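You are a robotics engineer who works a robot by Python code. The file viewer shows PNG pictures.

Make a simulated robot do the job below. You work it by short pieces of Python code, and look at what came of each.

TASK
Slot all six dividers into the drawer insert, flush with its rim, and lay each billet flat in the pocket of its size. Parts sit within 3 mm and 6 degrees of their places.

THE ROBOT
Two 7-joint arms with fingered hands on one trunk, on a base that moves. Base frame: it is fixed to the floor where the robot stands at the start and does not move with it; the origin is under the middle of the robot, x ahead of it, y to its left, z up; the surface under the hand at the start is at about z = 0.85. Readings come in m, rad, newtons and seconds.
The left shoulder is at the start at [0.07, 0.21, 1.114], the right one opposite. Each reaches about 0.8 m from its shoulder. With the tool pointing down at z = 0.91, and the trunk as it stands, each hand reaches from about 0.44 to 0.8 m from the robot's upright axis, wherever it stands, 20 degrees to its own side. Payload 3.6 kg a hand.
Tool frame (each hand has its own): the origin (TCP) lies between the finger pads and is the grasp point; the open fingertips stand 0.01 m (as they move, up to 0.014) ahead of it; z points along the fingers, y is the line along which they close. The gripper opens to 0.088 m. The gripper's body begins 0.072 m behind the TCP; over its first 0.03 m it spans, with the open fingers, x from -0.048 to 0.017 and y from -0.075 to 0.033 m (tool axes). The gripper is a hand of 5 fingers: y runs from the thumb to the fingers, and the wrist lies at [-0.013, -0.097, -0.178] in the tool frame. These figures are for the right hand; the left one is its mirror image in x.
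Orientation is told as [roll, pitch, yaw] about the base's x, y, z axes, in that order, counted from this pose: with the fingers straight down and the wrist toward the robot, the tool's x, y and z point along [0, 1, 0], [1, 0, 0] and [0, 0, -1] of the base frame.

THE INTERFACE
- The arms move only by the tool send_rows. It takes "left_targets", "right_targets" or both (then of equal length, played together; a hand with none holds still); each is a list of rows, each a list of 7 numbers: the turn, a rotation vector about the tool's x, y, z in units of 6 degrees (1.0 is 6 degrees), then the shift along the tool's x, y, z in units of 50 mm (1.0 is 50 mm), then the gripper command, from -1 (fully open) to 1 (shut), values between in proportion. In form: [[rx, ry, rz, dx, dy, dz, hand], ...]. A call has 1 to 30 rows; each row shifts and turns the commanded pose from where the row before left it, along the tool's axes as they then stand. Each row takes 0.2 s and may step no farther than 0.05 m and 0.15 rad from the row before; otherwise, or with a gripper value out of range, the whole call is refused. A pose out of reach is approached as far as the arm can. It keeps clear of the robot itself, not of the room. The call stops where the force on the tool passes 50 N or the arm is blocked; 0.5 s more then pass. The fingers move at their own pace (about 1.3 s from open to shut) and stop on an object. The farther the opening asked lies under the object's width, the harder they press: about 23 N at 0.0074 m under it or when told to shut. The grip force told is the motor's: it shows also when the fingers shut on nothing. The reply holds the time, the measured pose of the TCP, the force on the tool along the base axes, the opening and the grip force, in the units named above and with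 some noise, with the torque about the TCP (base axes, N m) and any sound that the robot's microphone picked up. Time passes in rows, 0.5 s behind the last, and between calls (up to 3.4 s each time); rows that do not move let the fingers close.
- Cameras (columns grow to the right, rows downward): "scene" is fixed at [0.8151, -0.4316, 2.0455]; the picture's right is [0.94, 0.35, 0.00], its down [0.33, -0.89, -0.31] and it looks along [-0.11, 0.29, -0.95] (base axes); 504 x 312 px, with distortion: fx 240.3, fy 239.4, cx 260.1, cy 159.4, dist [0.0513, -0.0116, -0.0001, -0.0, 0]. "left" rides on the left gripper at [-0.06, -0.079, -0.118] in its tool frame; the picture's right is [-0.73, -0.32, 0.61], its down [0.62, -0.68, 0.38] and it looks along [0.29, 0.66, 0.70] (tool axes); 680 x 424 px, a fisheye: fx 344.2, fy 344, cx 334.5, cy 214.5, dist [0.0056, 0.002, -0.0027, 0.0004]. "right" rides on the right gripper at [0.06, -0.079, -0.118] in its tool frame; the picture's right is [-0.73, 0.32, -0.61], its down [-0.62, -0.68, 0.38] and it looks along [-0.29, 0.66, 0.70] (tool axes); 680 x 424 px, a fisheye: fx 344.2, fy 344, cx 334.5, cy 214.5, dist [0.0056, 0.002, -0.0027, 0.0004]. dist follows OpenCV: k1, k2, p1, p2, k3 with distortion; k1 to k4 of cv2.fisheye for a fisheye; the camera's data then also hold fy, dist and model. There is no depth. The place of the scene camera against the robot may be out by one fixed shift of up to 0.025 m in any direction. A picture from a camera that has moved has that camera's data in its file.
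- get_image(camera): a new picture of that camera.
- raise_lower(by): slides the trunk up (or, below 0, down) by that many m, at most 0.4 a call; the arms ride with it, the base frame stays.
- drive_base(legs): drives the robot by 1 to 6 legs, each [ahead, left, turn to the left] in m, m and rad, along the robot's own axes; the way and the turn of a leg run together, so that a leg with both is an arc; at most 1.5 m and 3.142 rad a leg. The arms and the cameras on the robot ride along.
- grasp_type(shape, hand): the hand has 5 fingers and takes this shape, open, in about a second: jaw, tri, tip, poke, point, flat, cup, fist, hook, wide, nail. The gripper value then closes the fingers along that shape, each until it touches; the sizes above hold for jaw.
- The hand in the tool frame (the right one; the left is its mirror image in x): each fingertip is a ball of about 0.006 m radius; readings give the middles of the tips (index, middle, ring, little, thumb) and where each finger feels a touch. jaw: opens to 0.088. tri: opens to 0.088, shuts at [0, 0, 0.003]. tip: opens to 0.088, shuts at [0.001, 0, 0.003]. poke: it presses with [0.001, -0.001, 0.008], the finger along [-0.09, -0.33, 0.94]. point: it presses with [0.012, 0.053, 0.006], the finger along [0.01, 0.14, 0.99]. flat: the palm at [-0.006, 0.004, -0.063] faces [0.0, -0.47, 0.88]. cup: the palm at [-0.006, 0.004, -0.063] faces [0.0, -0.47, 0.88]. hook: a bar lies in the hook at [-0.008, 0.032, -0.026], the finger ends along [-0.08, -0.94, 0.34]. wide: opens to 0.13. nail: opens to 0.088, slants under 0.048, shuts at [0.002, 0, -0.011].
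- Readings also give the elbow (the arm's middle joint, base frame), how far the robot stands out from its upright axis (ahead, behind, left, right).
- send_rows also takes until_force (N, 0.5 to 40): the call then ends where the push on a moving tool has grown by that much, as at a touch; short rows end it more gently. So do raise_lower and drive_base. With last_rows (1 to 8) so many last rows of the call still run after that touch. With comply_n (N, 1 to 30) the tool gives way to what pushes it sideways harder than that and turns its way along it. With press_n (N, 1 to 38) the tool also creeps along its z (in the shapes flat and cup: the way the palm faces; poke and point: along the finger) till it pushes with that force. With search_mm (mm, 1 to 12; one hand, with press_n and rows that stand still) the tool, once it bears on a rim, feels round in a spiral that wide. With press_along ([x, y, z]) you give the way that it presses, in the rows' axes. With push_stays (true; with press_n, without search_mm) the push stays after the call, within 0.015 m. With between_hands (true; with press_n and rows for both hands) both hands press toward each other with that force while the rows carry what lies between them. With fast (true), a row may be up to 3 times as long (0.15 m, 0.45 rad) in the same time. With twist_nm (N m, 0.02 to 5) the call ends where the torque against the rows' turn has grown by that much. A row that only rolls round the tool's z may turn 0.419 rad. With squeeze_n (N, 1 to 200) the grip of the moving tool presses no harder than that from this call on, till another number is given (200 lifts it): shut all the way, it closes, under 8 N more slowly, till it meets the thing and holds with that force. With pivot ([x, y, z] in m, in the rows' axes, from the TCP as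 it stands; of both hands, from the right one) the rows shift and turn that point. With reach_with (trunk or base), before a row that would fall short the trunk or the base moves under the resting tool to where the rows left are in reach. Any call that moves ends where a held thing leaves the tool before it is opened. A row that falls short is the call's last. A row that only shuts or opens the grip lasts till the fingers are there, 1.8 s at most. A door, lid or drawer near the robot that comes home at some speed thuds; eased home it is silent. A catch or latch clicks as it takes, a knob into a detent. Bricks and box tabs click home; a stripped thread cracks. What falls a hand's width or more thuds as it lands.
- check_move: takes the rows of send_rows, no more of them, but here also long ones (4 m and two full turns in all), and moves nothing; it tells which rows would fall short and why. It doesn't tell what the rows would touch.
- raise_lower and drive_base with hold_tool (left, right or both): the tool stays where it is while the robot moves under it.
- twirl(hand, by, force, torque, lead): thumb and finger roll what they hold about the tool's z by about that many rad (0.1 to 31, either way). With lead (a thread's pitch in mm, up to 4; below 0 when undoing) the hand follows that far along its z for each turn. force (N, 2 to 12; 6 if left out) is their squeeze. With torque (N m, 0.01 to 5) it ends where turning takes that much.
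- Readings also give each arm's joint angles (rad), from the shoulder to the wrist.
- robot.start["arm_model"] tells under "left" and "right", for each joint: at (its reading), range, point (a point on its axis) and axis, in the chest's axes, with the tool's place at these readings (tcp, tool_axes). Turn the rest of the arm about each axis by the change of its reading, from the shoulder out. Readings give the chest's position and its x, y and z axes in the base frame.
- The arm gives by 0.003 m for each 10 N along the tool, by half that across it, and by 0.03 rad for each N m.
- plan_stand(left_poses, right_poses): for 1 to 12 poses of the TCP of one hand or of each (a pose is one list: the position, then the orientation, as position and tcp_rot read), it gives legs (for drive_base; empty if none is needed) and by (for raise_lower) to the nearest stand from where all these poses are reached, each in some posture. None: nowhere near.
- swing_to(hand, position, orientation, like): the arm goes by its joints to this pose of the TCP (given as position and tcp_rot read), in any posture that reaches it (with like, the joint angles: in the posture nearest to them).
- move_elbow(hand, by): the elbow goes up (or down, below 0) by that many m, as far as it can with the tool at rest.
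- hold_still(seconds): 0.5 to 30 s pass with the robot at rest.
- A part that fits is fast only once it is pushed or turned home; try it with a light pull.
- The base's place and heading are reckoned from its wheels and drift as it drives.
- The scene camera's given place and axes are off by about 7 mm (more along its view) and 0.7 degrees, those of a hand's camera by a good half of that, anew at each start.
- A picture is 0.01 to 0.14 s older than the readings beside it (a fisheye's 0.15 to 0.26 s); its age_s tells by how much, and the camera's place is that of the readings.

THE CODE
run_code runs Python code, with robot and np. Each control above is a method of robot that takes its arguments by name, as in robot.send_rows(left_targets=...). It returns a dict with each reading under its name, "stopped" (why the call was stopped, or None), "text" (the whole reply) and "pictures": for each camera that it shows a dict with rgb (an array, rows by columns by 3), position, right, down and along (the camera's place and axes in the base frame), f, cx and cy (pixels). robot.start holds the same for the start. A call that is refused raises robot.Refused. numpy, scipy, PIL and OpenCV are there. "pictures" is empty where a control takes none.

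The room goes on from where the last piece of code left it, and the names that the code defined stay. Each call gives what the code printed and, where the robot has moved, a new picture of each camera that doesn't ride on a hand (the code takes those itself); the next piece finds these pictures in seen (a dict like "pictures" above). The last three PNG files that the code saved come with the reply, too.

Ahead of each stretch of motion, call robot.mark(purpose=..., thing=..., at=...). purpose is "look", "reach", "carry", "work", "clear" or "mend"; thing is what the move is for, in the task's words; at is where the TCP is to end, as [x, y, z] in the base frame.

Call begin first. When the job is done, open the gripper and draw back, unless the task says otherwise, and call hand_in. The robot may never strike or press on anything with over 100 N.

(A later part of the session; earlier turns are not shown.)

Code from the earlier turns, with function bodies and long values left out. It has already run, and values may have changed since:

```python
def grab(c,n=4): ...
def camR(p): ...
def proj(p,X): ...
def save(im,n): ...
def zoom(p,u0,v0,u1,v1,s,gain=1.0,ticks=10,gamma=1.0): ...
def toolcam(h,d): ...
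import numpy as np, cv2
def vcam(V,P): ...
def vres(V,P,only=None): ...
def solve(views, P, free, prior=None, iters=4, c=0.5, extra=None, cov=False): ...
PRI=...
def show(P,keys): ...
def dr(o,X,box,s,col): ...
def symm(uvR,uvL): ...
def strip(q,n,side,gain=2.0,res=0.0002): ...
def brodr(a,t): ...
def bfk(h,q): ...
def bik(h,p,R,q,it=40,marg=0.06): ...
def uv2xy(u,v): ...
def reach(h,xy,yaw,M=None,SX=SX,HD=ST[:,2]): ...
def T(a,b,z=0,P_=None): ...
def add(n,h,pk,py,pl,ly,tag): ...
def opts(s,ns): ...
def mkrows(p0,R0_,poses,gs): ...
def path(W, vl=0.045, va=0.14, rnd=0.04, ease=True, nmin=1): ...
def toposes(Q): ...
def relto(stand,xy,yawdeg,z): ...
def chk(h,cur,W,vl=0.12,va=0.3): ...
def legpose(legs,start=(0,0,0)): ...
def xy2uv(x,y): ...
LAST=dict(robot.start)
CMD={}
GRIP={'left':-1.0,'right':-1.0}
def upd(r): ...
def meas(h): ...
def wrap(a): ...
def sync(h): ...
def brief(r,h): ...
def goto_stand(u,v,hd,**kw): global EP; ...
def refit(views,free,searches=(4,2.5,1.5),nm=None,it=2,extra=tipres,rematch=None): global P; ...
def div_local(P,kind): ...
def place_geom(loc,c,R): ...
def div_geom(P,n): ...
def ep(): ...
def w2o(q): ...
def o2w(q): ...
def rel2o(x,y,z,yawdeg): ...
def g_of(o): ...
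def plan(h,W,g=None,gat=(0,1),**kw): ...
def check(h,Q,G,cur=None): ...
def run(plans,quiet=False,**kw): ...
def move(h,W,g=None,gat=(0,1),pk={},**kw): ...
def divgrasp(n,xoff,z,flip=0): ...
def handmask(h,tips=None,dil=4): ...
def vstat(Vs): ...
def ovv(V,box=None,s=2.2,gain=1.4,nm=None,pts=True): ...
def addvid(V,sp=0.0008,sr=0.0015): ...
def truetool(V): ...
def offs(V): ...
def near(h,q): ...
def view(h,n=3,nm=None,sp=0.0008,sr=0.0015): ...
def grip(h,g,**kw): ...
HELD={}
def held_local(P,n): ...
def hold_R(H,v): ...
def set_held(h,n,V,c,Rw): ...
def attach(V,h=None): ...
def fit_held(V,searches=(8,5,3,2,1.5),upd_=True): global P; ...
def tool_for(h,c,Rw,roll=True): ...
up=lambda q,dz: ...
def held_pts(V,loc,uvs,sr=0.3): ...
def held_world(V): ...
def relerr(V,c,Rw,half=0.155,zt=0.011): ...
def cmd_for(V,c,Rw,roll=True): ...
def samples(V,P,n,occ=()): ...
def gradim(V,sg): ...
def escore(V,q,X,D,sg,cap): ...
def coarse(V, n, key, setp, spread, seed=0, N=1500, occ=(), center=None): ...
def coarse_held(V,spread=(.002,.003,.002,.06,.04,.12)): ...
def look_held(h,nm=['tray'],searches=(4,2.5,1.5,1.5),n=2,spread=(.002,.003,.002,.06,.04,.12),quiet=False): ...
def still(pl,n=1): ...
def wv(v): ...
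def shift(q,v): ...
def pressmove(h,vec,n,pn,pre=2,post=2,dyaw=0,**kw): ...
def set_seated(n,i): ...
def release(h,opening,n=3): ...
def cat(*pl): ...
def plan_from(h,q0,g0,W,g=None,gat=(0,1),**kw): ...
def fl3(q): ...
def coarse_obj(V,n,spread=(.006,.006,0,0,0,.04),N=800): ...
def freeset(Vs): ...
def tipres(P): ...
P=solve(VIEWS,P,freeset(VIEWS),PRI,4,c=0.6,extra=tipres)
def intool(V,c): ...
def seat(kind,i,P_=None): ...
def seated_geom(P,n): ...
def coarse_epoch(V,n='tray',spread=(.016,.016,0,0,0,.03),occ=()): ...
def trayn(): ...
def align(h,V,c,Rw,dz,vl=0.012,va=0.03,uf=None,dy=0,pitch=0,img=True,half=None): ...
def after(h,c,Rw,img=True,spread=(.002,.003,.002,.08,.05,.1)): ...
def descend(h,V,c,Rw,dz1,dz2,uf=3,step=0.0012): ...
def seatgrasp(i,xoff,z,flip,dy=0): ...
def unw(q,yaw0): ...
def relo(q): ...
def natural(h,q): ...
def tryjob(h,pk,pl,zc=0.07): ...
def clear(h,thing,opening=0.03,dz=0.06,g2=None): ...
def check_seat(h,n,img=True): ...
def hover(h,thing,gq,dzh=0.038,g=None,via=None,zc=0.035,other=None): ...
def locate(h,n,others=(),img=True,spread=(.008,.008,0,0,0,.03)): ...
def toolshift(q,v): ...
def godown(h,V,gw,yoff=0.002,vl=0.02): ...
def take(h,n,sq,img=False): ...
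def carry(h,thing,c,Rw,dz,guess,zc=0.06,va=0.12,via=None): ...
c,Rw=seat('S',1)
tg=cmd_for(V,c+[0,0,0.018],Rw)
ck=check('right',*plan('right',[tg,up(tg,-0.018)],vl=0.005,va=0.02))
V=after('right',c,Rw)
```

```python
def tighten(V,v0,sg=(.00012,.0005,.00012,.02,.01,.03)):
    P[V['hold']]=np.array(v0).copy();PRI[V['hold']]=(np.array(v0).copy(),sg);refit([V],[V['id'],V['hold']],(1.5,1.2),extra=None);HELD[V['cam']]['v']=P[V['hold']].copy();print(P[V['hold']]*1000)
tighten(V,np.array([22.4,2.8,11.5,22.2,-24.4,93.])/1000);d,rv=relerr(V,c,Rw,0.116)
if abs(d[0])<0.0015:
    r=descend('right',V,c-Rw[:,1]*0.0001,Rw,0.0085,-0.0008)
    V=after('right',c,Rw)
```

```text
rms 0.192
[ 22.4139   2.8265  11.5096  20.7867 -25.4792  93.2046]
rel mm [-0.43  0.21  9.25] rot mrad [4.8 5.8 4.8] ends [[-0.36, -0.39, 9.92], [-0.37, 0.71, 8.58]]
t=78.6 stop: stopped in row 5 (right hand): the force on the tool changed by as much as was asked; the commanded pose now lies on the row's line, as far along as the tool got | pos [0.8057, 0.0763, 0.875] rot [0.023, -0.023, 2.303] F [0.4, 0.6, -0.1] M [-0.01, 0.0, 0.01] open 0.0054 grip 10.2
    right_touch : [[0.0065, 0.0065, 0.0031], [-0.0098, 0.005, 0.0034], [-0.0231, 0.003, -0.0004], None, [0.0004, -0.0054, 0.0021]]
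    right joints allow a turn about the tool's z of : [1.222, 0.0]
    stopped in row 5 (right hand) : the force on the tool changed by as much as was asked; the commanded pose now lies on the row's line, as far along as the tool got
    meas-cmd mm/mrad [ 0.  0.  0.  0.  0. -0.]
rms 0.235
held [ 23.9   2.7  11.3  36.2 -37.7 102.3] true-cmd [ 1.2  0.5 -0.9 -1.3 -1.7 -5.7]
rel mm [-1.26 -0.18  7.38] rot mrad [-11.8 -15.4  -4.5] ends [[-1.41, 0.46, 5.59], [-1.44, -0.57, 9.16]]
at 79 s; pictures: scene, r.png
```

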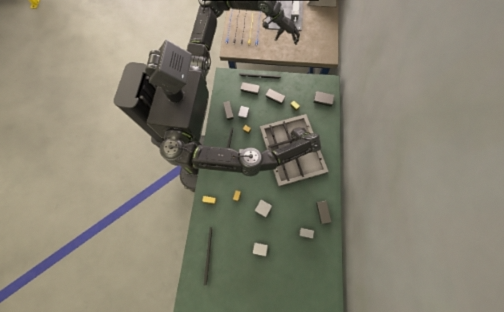

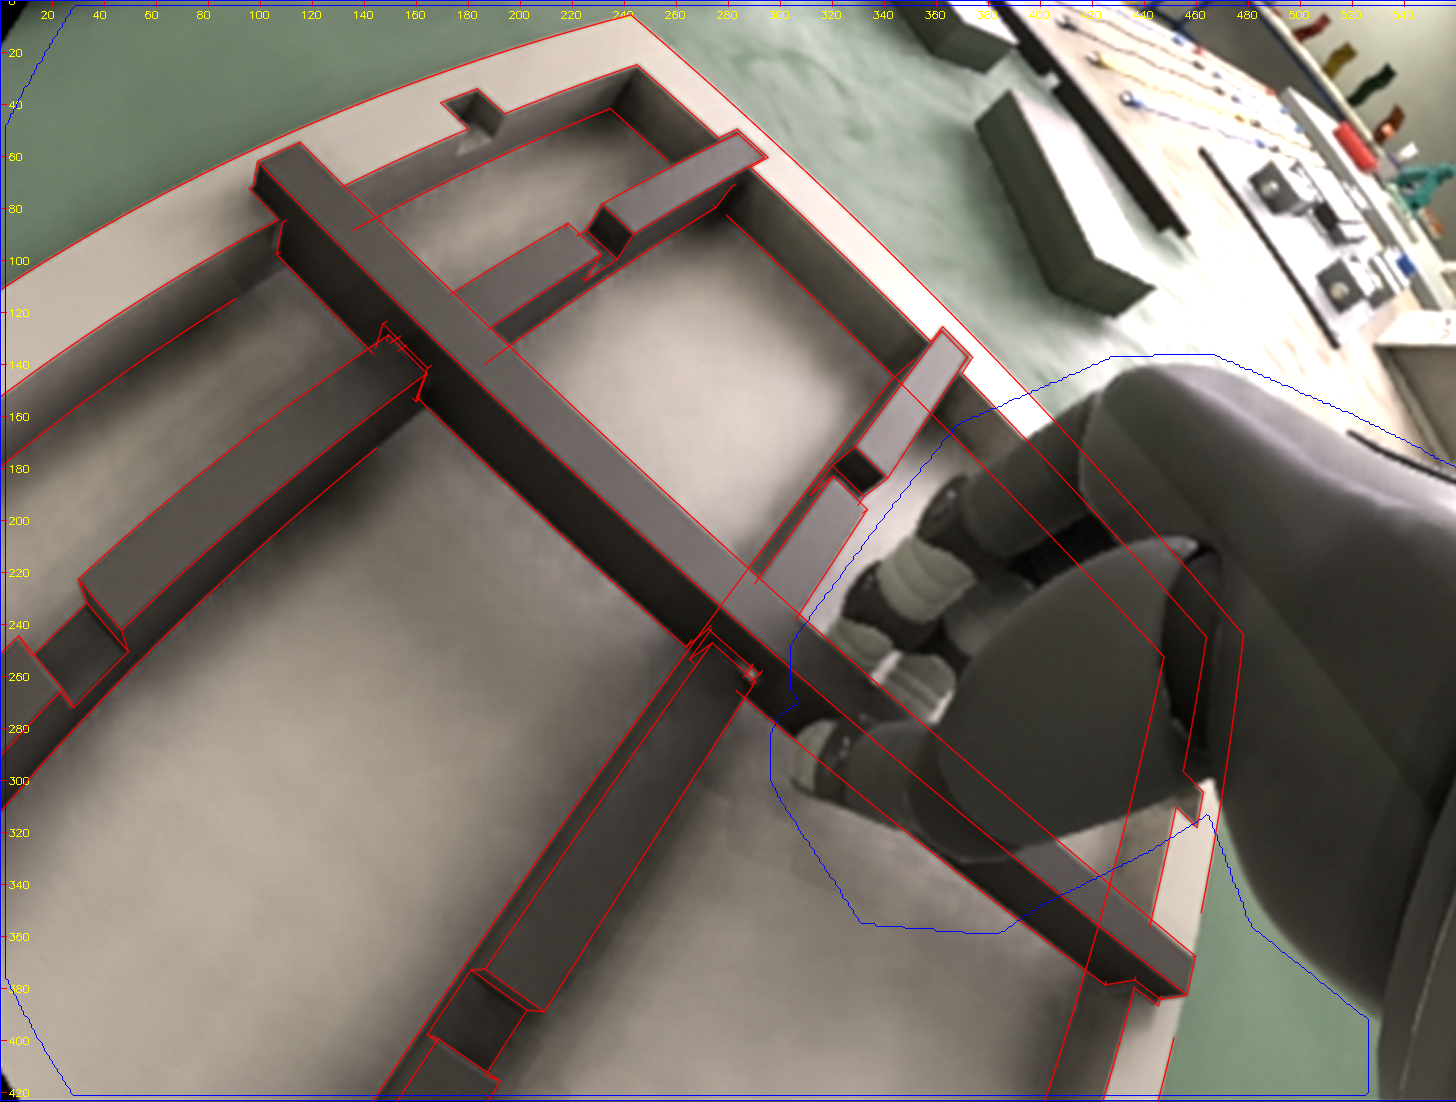

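```python
v_free=P[V['hold']].copy()
tighten(V,np.array([22.4,2.8,11.5,22.2,-24.4,93.])/1000);d,rv=relerr(V,c,Rw,0.116)
refit([V],[V['id'],'sL1','sL2'],(1.5,),extra=None);print(P['sL1']*1000,P['sL2']*1000)
V['p']=grab('right',6);V.pop('spl',None)
def zooms(V,pts,r=22,s=9,gain=2.2):
    q=vcam(V,P);top=[];bot=[]
    for X in pts:
        u,v=proj(q,X);box=(u-r,v-r,u+r,v+r);a=zoom(V['p'],*box,s,gain,0,gamma=0.8)[:2*r*s-1,:2*r*s-1];b=ovv(V,box,s,gain,pts=False)[:2*r*s-1,:2*r*s-1];top.append(a);bot.append(b)
    return np.vstack([np.hstack(top),np.hstack(bot)])
save(zooms(V,[c+Rw@[x,0,0.016] for x in (-0.116,-0.075,0,0.116)]),'r.png')
```

```text
rms 0.241
[ 22.4333   2.6383  11.4324  31.9921 -19.9004  90.1115]
rel mm [ 0.18 -0.06  7.25] rot mrad [-8.5  2.6  7.8] ends [[0.21, -0.87, 7.55], [0.2, 0.94, 6.95]]
rms 0.142
[-0.0154  0.1826 -0.1596  8.3233  0.5488 -0.7063] [  0.5386  -0.5256   0.1065 -18.4291  -0.5296   2.0596]
at 79 s; pictures: r.png
```

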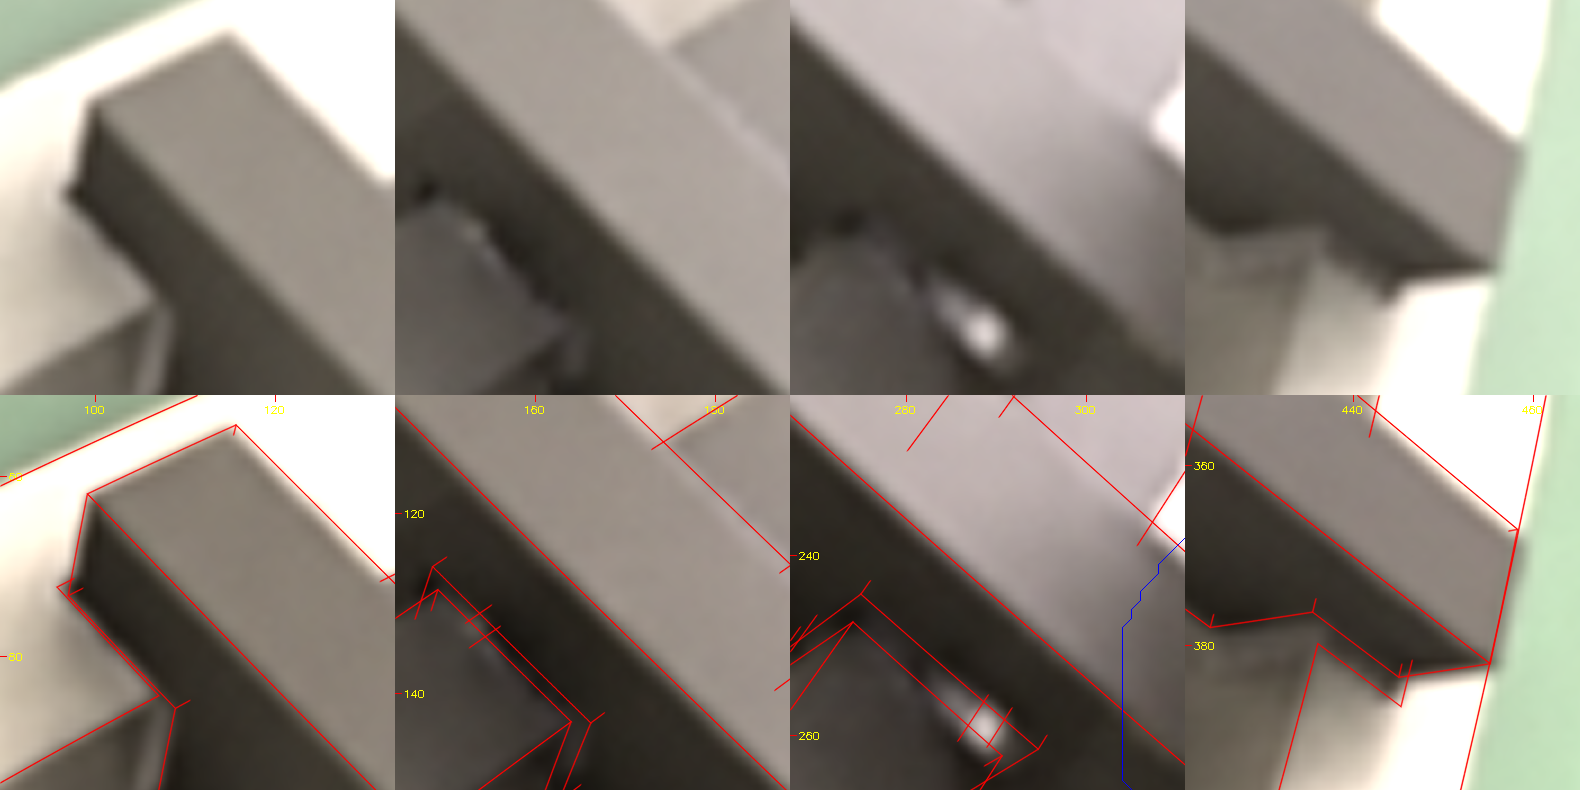

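```python
PRI[V['id']]=(np.zeros(6),[.003]*3+[.006]*3)
P[V['hold']]=np.array([22.4,2.6,11.4,30,-20,90.])/1000;PRI[V['hold']]=(P[V['hold']].copy(),(.0002,.001,.0002,.03,.02,.05))
refit([V],[V['id'],V['hold']],(2.5,1.5,1.2),extra=None);print(P[V['hold']]*1000);HELD['right']['v']=P[V['hold']].copy();d,rv=relerr(V,c,Rw,0.116)
print(offs(V)*1000)
save(zooms(V,[c+Rw@[x,0,0.016] for x in (-0.116,-0.075,0,0.116)]),'r.png')
```

```text
rms 0.134
[ 22.4475   2.5365  11.2642  31.4948 -20.9873  90.7909]
rel mm [ 0.   -0.18  7.43] rot mrad [-7.4 -0.1  6.6] ends [[0.0, -0.86, 7.42], [-0.0, 0.66, 7.44]]
[ 1.0797  0.3919 -0.8557 -2.8963 -2.0622 -6.1912]
at 79 s; pictures: r.png
```

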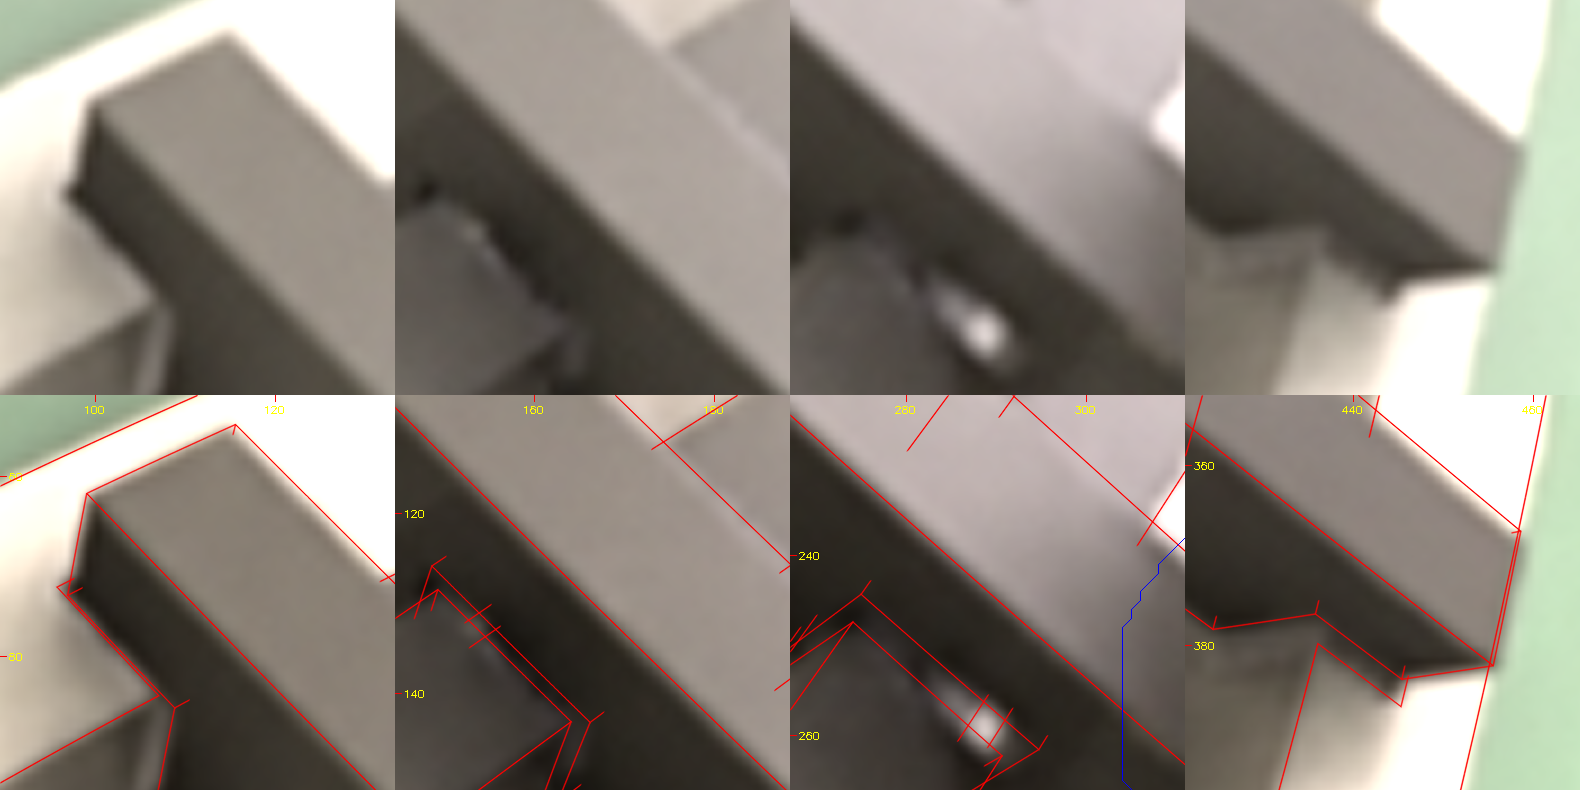

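```python
def after2(h,c,Rw,v0=None,img=True,sg=(.0002,.001,.0002,.03,.02,.05)):
    # the part's place along and below the fingers is known: only refit the rest
    v0=HELD[h]['v'].copy() if v0 is None else v0;HELD[h]['v']=v0.copy()
    V=view(h,3,trayn(),0.003,0.006);attach(V);coarse_held(V,(.0002,.002,.0002,.05,.05,.08));P[V['hold']][[0,2]]=v0[[0,2]]
    PRI[V['hold']]=(P[V['hold']].copy(),sg);refit([V],[V['id'],V['hold']],(3,2,1.5,1.2),extra=None);HELD[h]['v']=P[V['hold']].copy()
    print('held',(P[V['hold']]*1000).round(1),'true-cmd',(offs(V)*1000).round(1));V['rel']=relerr(V,c,Rw,half=0.116)
    if img: save(ovv(V,(0,0,560,424) if h=='right' else (120,0,680,424),2.6,1.4,pts=False),'r.png')
    return V
def descend(h,V,c,Rw,dz1,dz2,uf=3,step=0.0012,wait=1):
    t1=cmd_for(V,c+[0,0,dz1],Rw);t2=up(t1,dz2-dz1)
    n=int(np.ceil((dz1-dz2)/step));Q=np.vstack([t1[None]]*(1+wait)+[np.linspace(t1,t2,n+1)[1:],t2[None]])
    return run({h:(Q,np.full(len(Q),GRIP[h]))},until_force=uf)
r=descend('right',V,c,Rw,0.008,-0.0008)
V=after2('right',c,Rw)
```

```text
t=80.6 stop: stopped in row 7 (right hand): the force on the tool changed by as much as was asked; the commanded pose now lies on the row's line, as far along as the tool got | pos [0.8052, 0.0768, 0.8727] rot [0.024, -0.027, 2.291] F [0.1, -0.1, 0.6] M [-0.02, 0.03, -0.03] open 0.0055 grip 10.0
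    right_touch : [[0.0055, 0.0051, 0.0024], [-0.0088, 0.0055, 0.0024], [-0.0231, 0.0032, -0.0005], None, [-0.0003, -0.005, 0.0027]]
    right joints allow a turn about the tool's z of : [1.222, 0.0]
    stopped in row 7 (right hand) : the force on the tool changed by as much as was asked; the commanded pose now lies on the row's line, as far along as the tool got
    meas-cmd mm/mrad [0. 0. 0. 0. 0. 0.]
rms 0.212
held [22.6  3.5 11.2 10.8 54.3 72.4] true-cmd [ 1.1 -0.1 -0.2 -2.  -2.6 -5.4]
rel mm [-0.64  1.44  5.94] rot mrad [14.7 78.  14.6] ends [[0.58, -0.48, 14.94], [-0.15, 3.04, -3.12]]
at 81 s; pictures: scene, r.png
```

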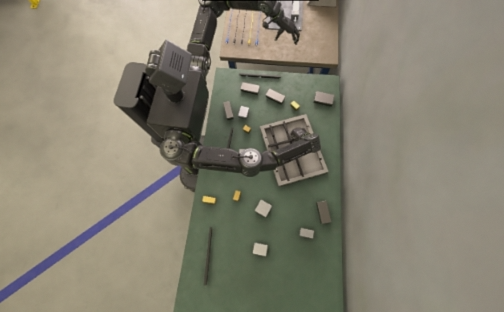

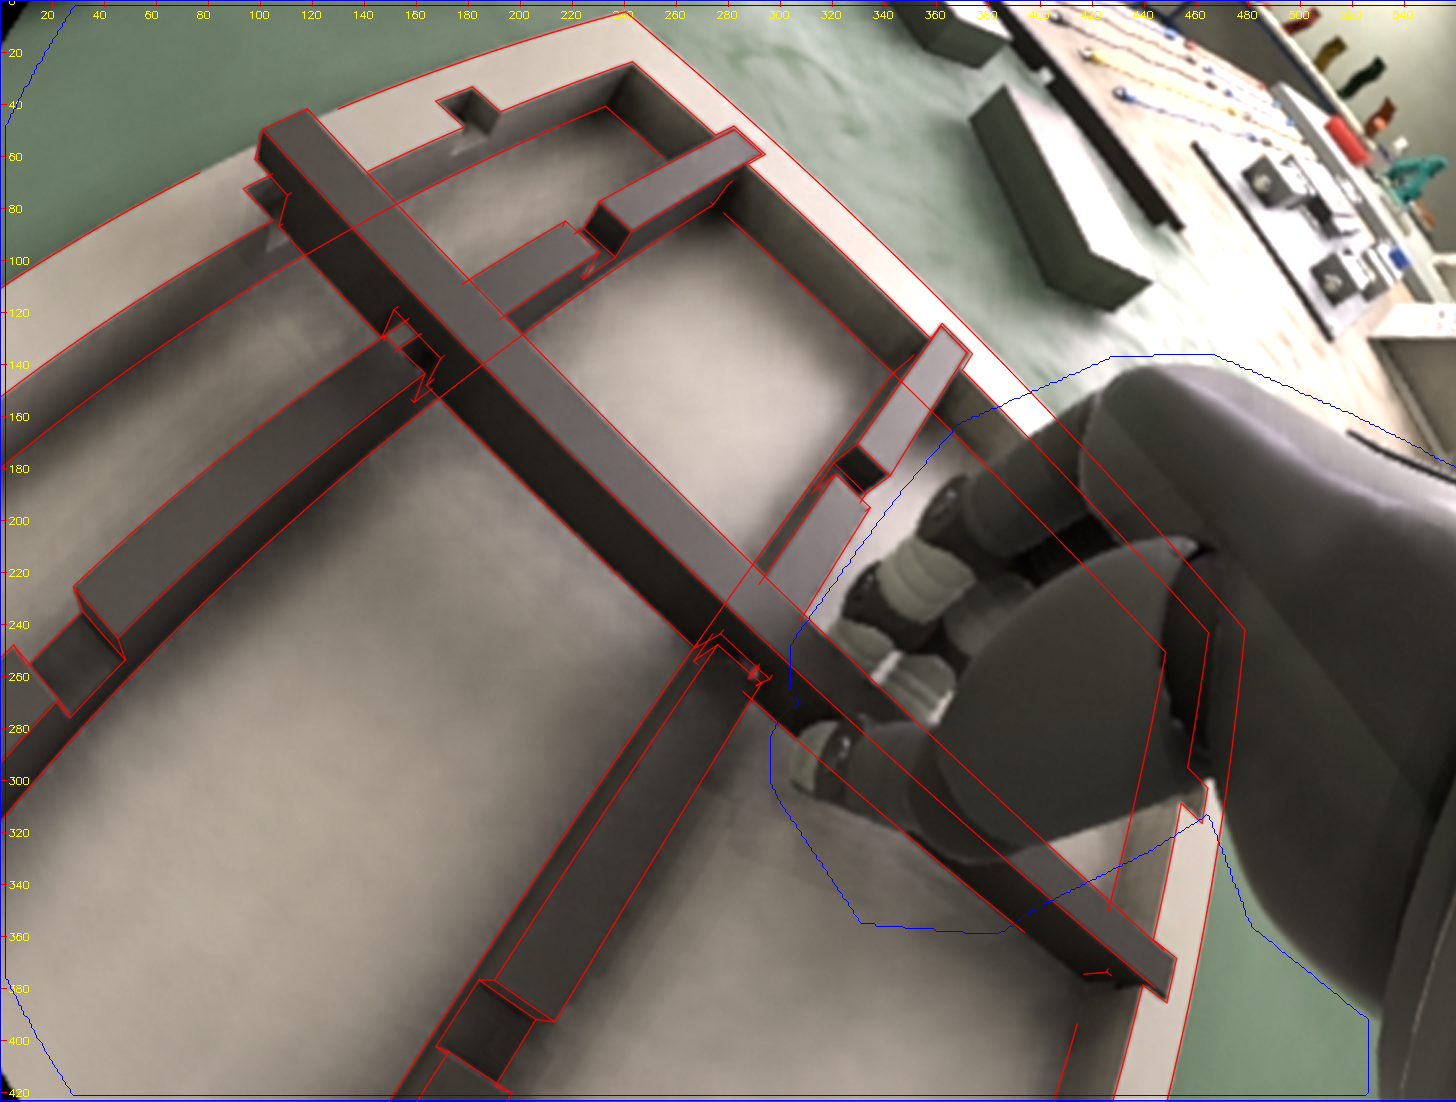

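```python
V['p']=grab('right',5);V.pop('spl',None)
def pin(V,c,Rw,x,y0=0.0,z0_=-0.0002,sy=0.0004,sz=0.0002):
    def f(Pp):
        q=vcam(V,Pp);tc=toolcam(V['cam'],Pp['cam_'+V['cam']]);R=camR(q)@camR(tc).T;p=q['position']-R@tc['position'];v=Pp[V['hold']]
        e=Rw.T@(p+R@(v[:3]+hold_R(V['H'],v)@[x,0,0.011])-c)-[x,0,0.011];return np.array([(e[1]-y0)/sy,(e[2]-z0_)/sz])
    return f
P[V['hold']]=np.array([22.5,2.8,11.2,10,40,85.])/1000;PRI[V['hold']]=(P[V['hold']].copy(),(.0004,.001,.0005,.04,.05,.05))
refit([V],[V['id'],V['hold']],(3,2,1.5,1.2),extra=pin(V,c,Rw,0.116));print(P[V['hold']]*1000);HELD['right']['v']=P[V['hold']].copy();d,rv=relerr(V,c,Rw,0.116)
save(zooms(V,[c+Rw@[x,0,0.016] for x in (-0.116,-0.075,0,0.116)]),'r.png')
```

```text
rms 0.209
[23.198   3.2561 10.8374 17.1461 31.5777 88.6957]
rel mm [-1.17  1.08  6.33] rot mrad [ 9.2 55.3 -2.1] ends [[-0.38, 1.19, 12.73], [-0.73, 0.77, -0.1]]
at 81 s; pictures: r.png
```

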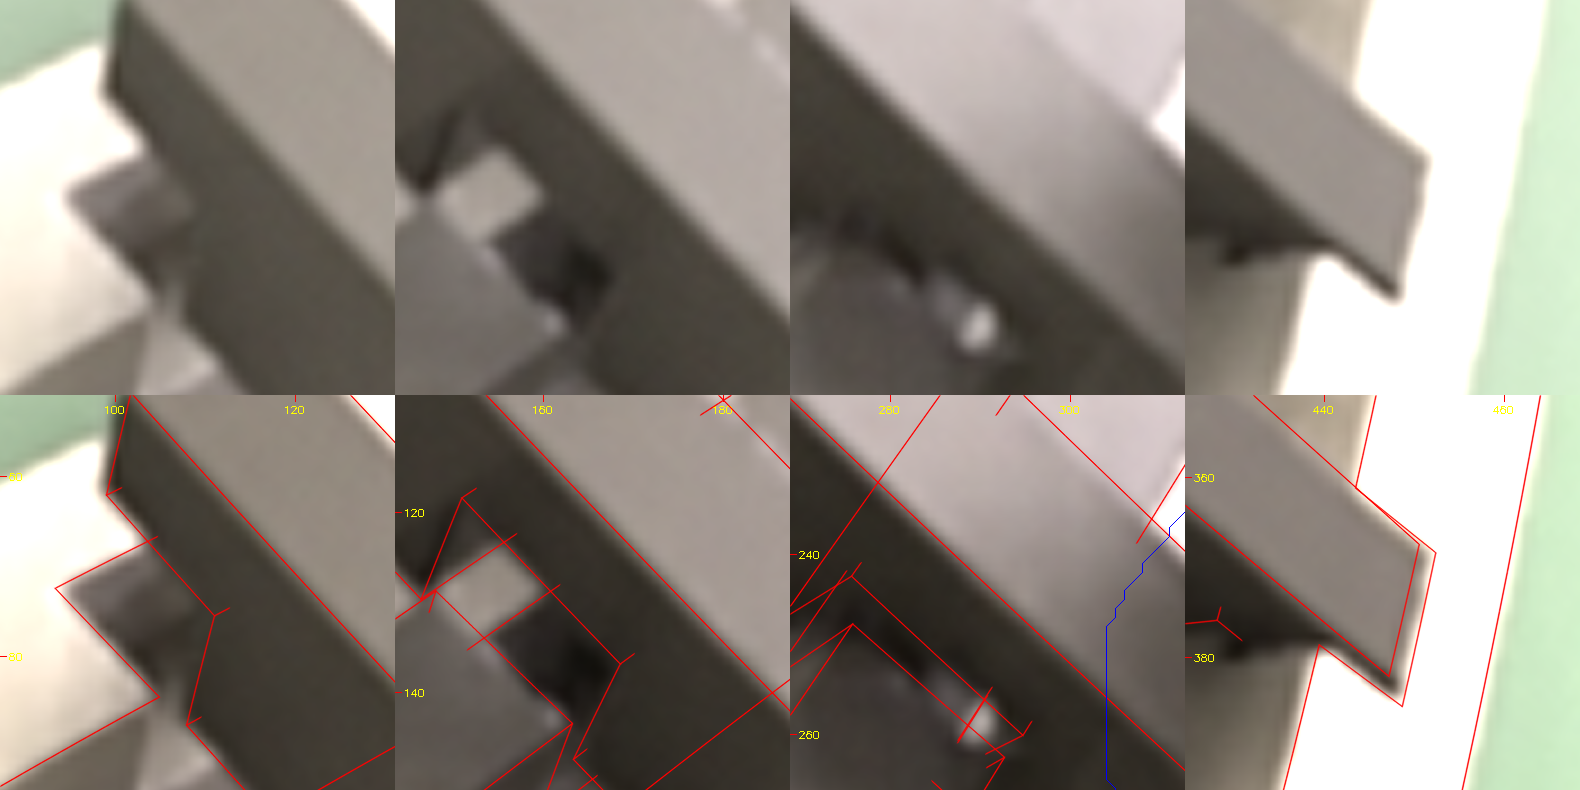

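```python
robot.mark(purpose='work',thing='short divider',at=fl3(up(CMD['right'],-0.006)))
r=pressmove('right',-Rw[:,1]*0.0014,5,2.0,pre=0,post=5)
HELD['right']['v'][4]=0.0
V=after2('right',c,Rw,sg=(.0005,.001,.0005,.03,.03,.05))
```

```text
t=82.9 stop: None | pos [0.8057, 0.076, 0.8691] rot [0.023, -0.028, 2.291] F [-0.9, 0.5, 0.4] M [0.0, -0.03, 0.04] open 0.0053 grip 9.8
    left_mean force : [-0.09, 0.07, -0.1]
    right_mean force : [-0.85, 0.61, -0.38]
    right_touch : [[0.0047, 0.0057, 0.0029], [-0.0088, 0.005, 0.0031], [-0.0227, 0.0034, 0.0003], None, [0.0001, -0.0051, 0.0031]]
    right joints allow a turn about the tool's z of : [1.222, 0.0]
    meas-cmd mm/mrad [-0.3  0.3 -3.6 -1.  -1.   0. ]
rms 0.202
held [ 23.1   2.1  11.6  39.5 -54.6  94.6] true-cmd [ 0.6  0.3  0.7 -3.5 -1.2 -4.4]
rel mm [-1.16 -0.89  2.74] rot mrad [-10.9 -33.2  -7.8] ends [[-1.46, 0.11, -1.12], [-1.6, -1.66, 6.6]]
at 83 s; pictures: scene, r.png
```

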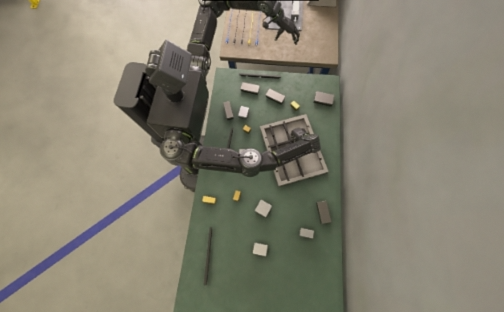

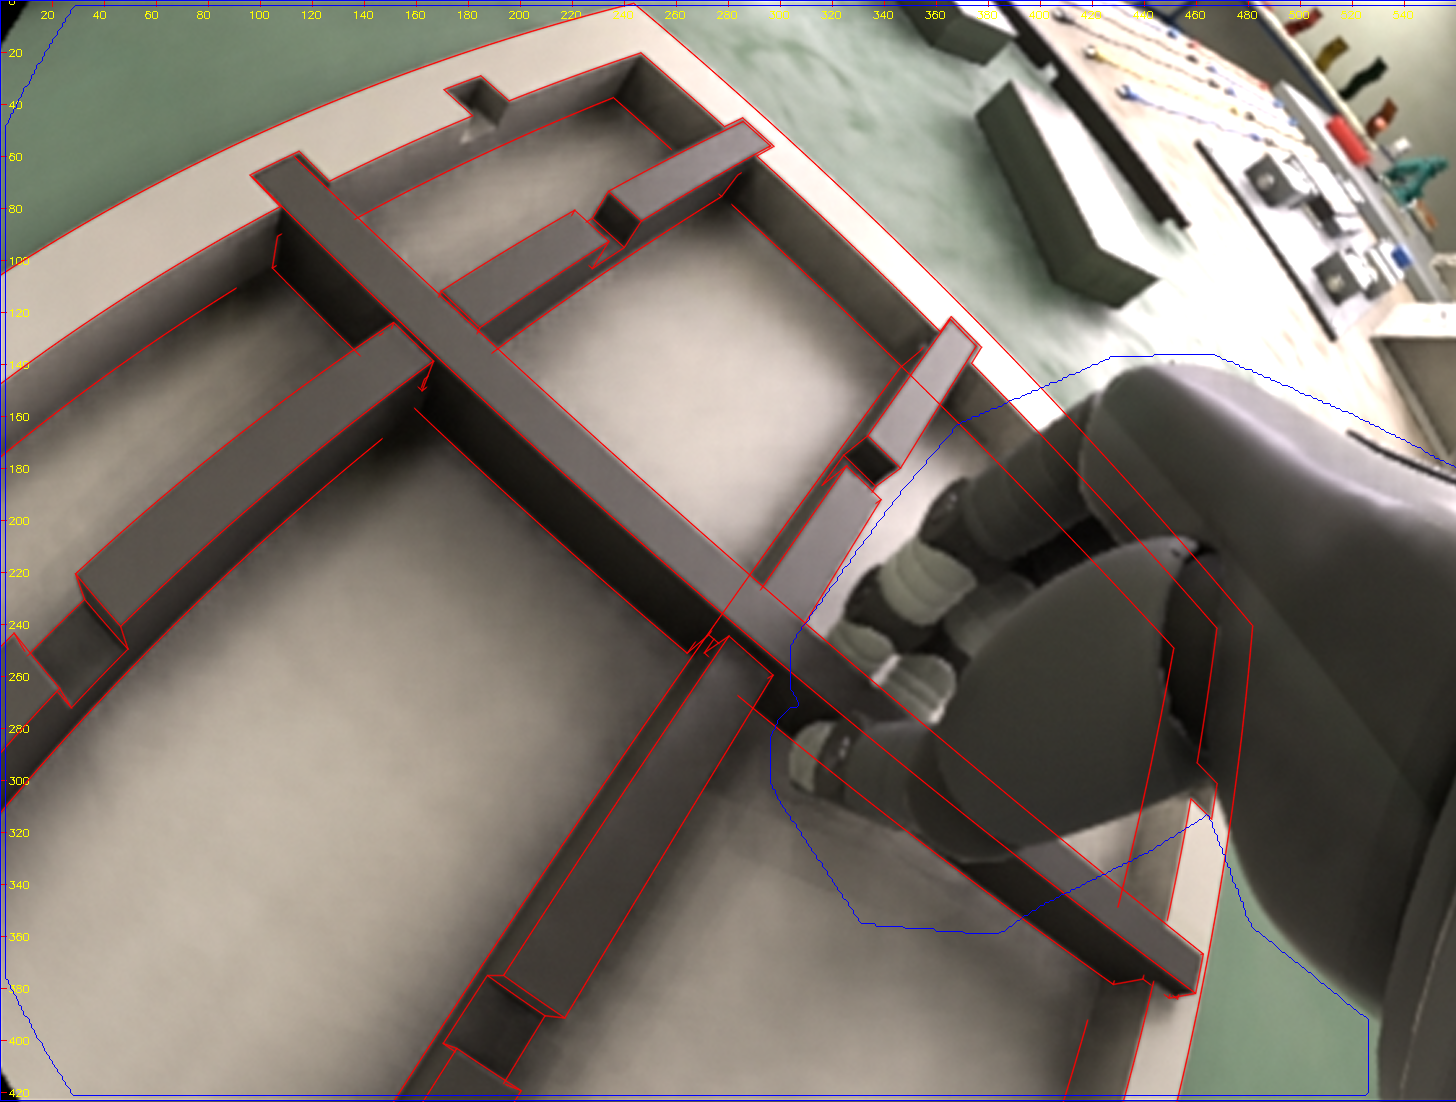

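```python
V['p']=grab('right',5);V.pop('spl',None)
PRI[V['hold']]=(np.array([22.6,2.3,11.2,30,-45,90.])/1000,(.0003,.001,.0005,.04,.05,.05));P[V['hold']]=PRI[V['hold']][0].copy()
refit([V],[V['id'],V['hold']],(2,1.5,1.2),extra=pin(V,c,Rw,-0.116));print(P[V['hold']]*1000);HELD['right']['v']=P[V['hold']].copy();d,rv=relerr(V,c,Rw,0.116)
save(zooms(V,[c+Rw@[x,0,0.016] for x in (-0.116,-0.075,0,0.116)]),'r.png')
```

```text
rms 0.202
[ 22.5018   1.9933  11.4765  36.67   -48.6654  90.6213]
rel mm [-0.55 -0.92  2.84] rot mrad [ -8.3 -27.2  -3.7] ends [[-0.81, -0.41, -0.32], [-0.89, -1.25, 5.99]]
at 83 s; pictures: r.png
```

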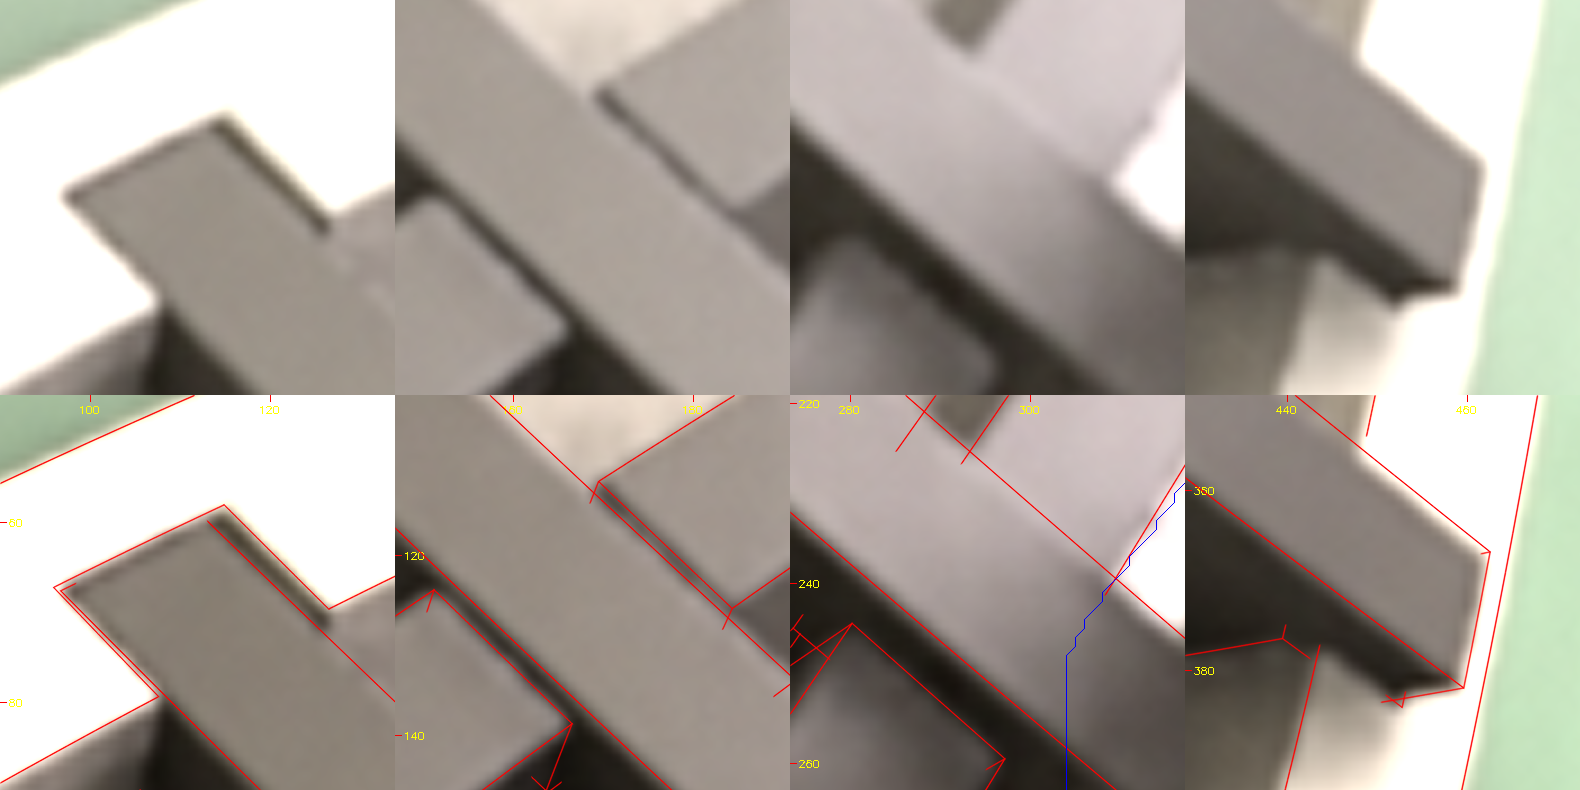

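```python
r=pressmove('right',Rw[:,1]*0.0007+Rw[:,0]*0.0003,2,4.0,pre=0,post=4)
HELD['right']['v'][4]=-0.025
V=after2('right',c,Rw,sg=(.0005,.001,.0005,.03,.03,.05))
```

```text
t=84.2 stop: None | pos [0.8061, 0.0768, 0.8656] rot [0.022, -0.026, 2.289] F [0.5, 0.4, 4.7] M [-0.02, 0.01, -0.01] open 0.0053 grip 9.6
    left_mean force : [0.07, -0.25, 0.16]
    right_mean force : [0.22, 0.63, 2.27]
    right_touch : [[0.0056, 0.0065, 0.003], [-0.0088, 0.004, 0.0032], [-0.0227, 0.0037, -0.0012], None, [-0.001, -0.0056, 0.0031]]
    right joints allow a turn about the tool's z of : [1.222, 0.0]
    meas-cmd mm/mrad [ 0.2  0.4 -3.5 -2.   1.  -2. ]
rms 0.247
held [ 22.5   2.7  11.7  59.5 -21.6  87.7] true-cmd [ 0.9 -0.4  0.4 -4.5 -1.1 -5.9]
rel mm [-0.45 -0.23 -1.12] rot mrad [-32.3  -2.3  -1.8] ends [[-0.48, 0.33, -1.4], [-0.48, -0.08, -0.86]]
at 84 s; pictures: scene, r.png
```

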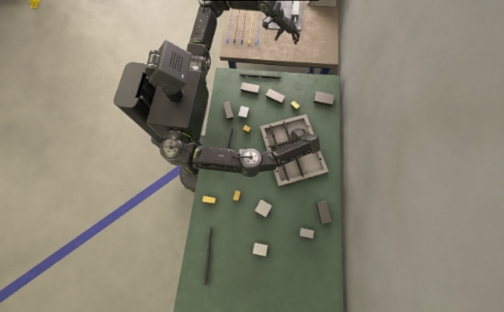

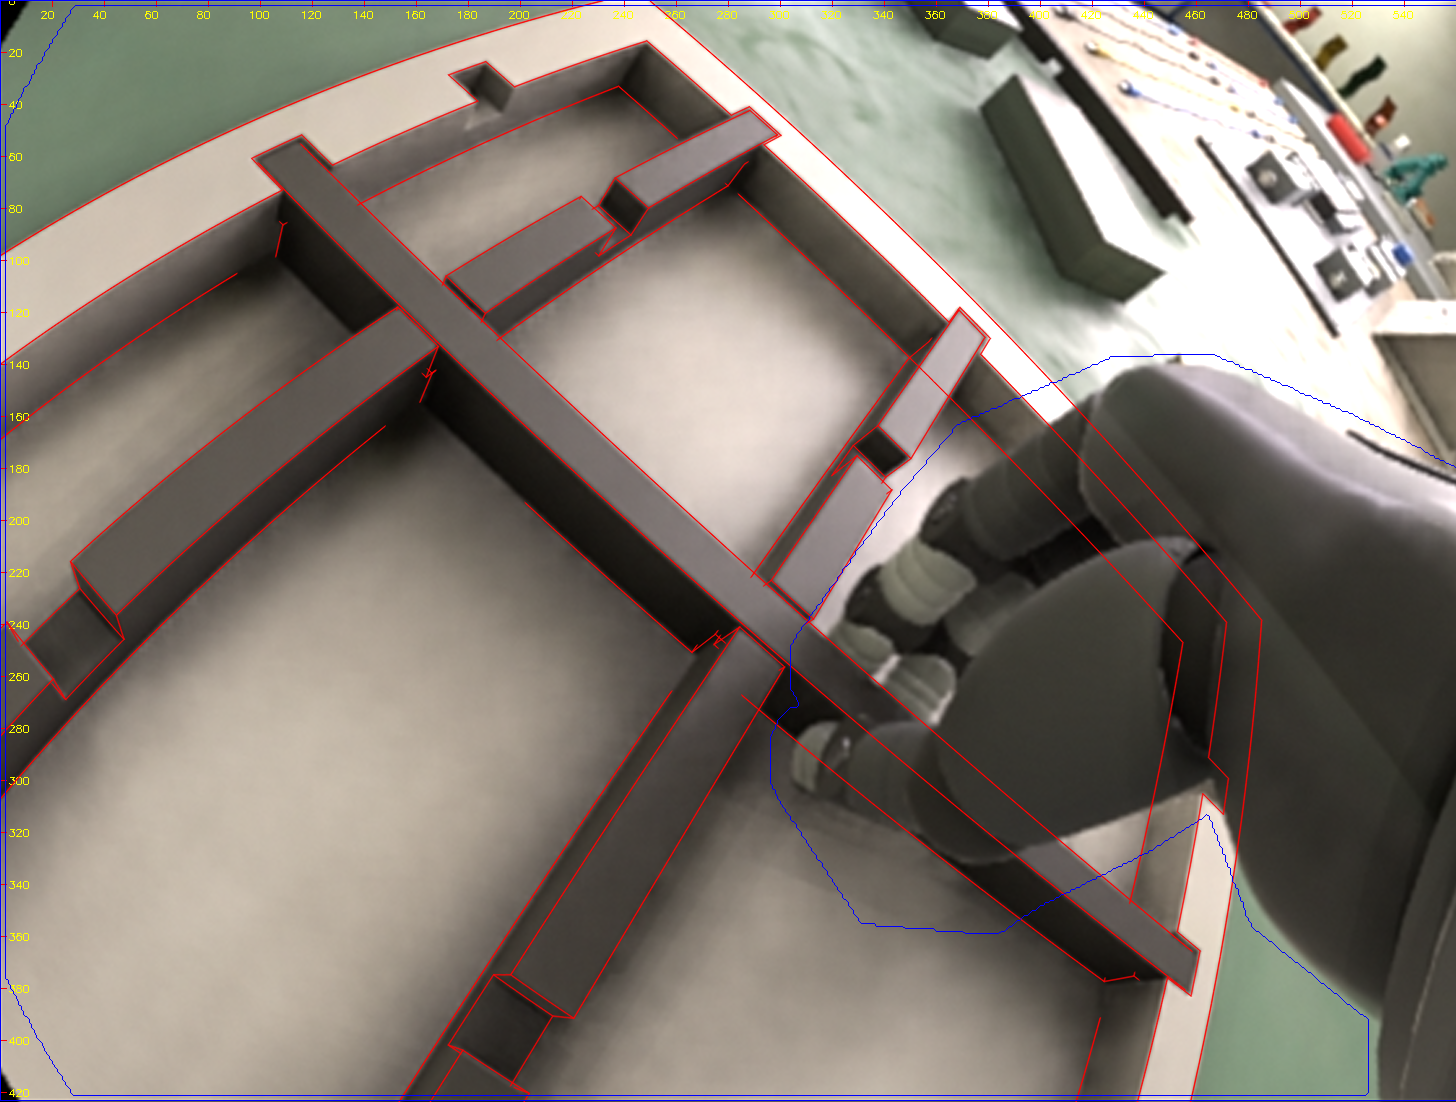

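```python
def check_seat(h,n,img=True):
    V=view(h,2,trayn(),0.002,0.004);PRI['s'+n]=(P['s'+n].copy(),[.001,.001,.003,.03,.03,.005]);refit([V],[V['id'],'s'+n],(3,2,1.5),extra=None)
    print(n,(P['s'+n]*1000).round(1),(P['_sd']['s'+n]*1000).round(1))
    if img: save(ovv(V,(0,0,560,424) if h=='right' else (120,0,680,424),2.4,1.3,pts=False),'l.png')
    return V
clear('right','short divider');set_seated('SC',1);Vx=check_seat('right','SC')
gq=natural('right',w2o(divgrasp('SB',0.022,0.0112)));print(relo(gq))
hover('right','short divider',gq,g=g_of(0.034),zc=0.025)
V=locate('right','SB')
```

```text
t=87.2 stop: None | pos [0.805, 0.0771, 0.9239] rot [-0.005, -0.001, 2.29] F [0.0, 0.1, -1.2] M [-0.03, -0.01, 0.01] open 0.0281 grip 0.0
    right joints allow a turn about the tool's z of : [1.396, 0.0]
    meas-cmd mm/mrad [-0.9  0.7 -1.7 -5.  -1.  -1. ]
rms 0.392
SC [  0.   -0.5  -1.7 -39.9 -12.9   0.9] [1.  0.5 1.1 8.7 9.4 4.5]
[np.float64(0.231), np.float64(-0.058), 178]
11 every row is in reach
t=90.4 stop: None | pos [0.4882, -0.0631, 0.8988] rot [-0.004, 0.001, -2.956] F [-0.2, -0.2, -0.1] M [0.03, -0.02, -0.04] open 0.0317 grip 0.1
    right joints allow a turn about the tool's z of : [0.873, -2.094]
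    meas-cmd mm/mrad [-2.2  0.2 -1.5 -4.   1.  -2. ]
rms 0.245
SB coarse [ 0.9 -1.8 -1.7] [ 0.4923 -0.0814  1.7773] true-cmd [-0.9  0.  -1.9 -1.8  2.1 -1.4]
at 90 s; pictures: scene, l.png, r.png
```

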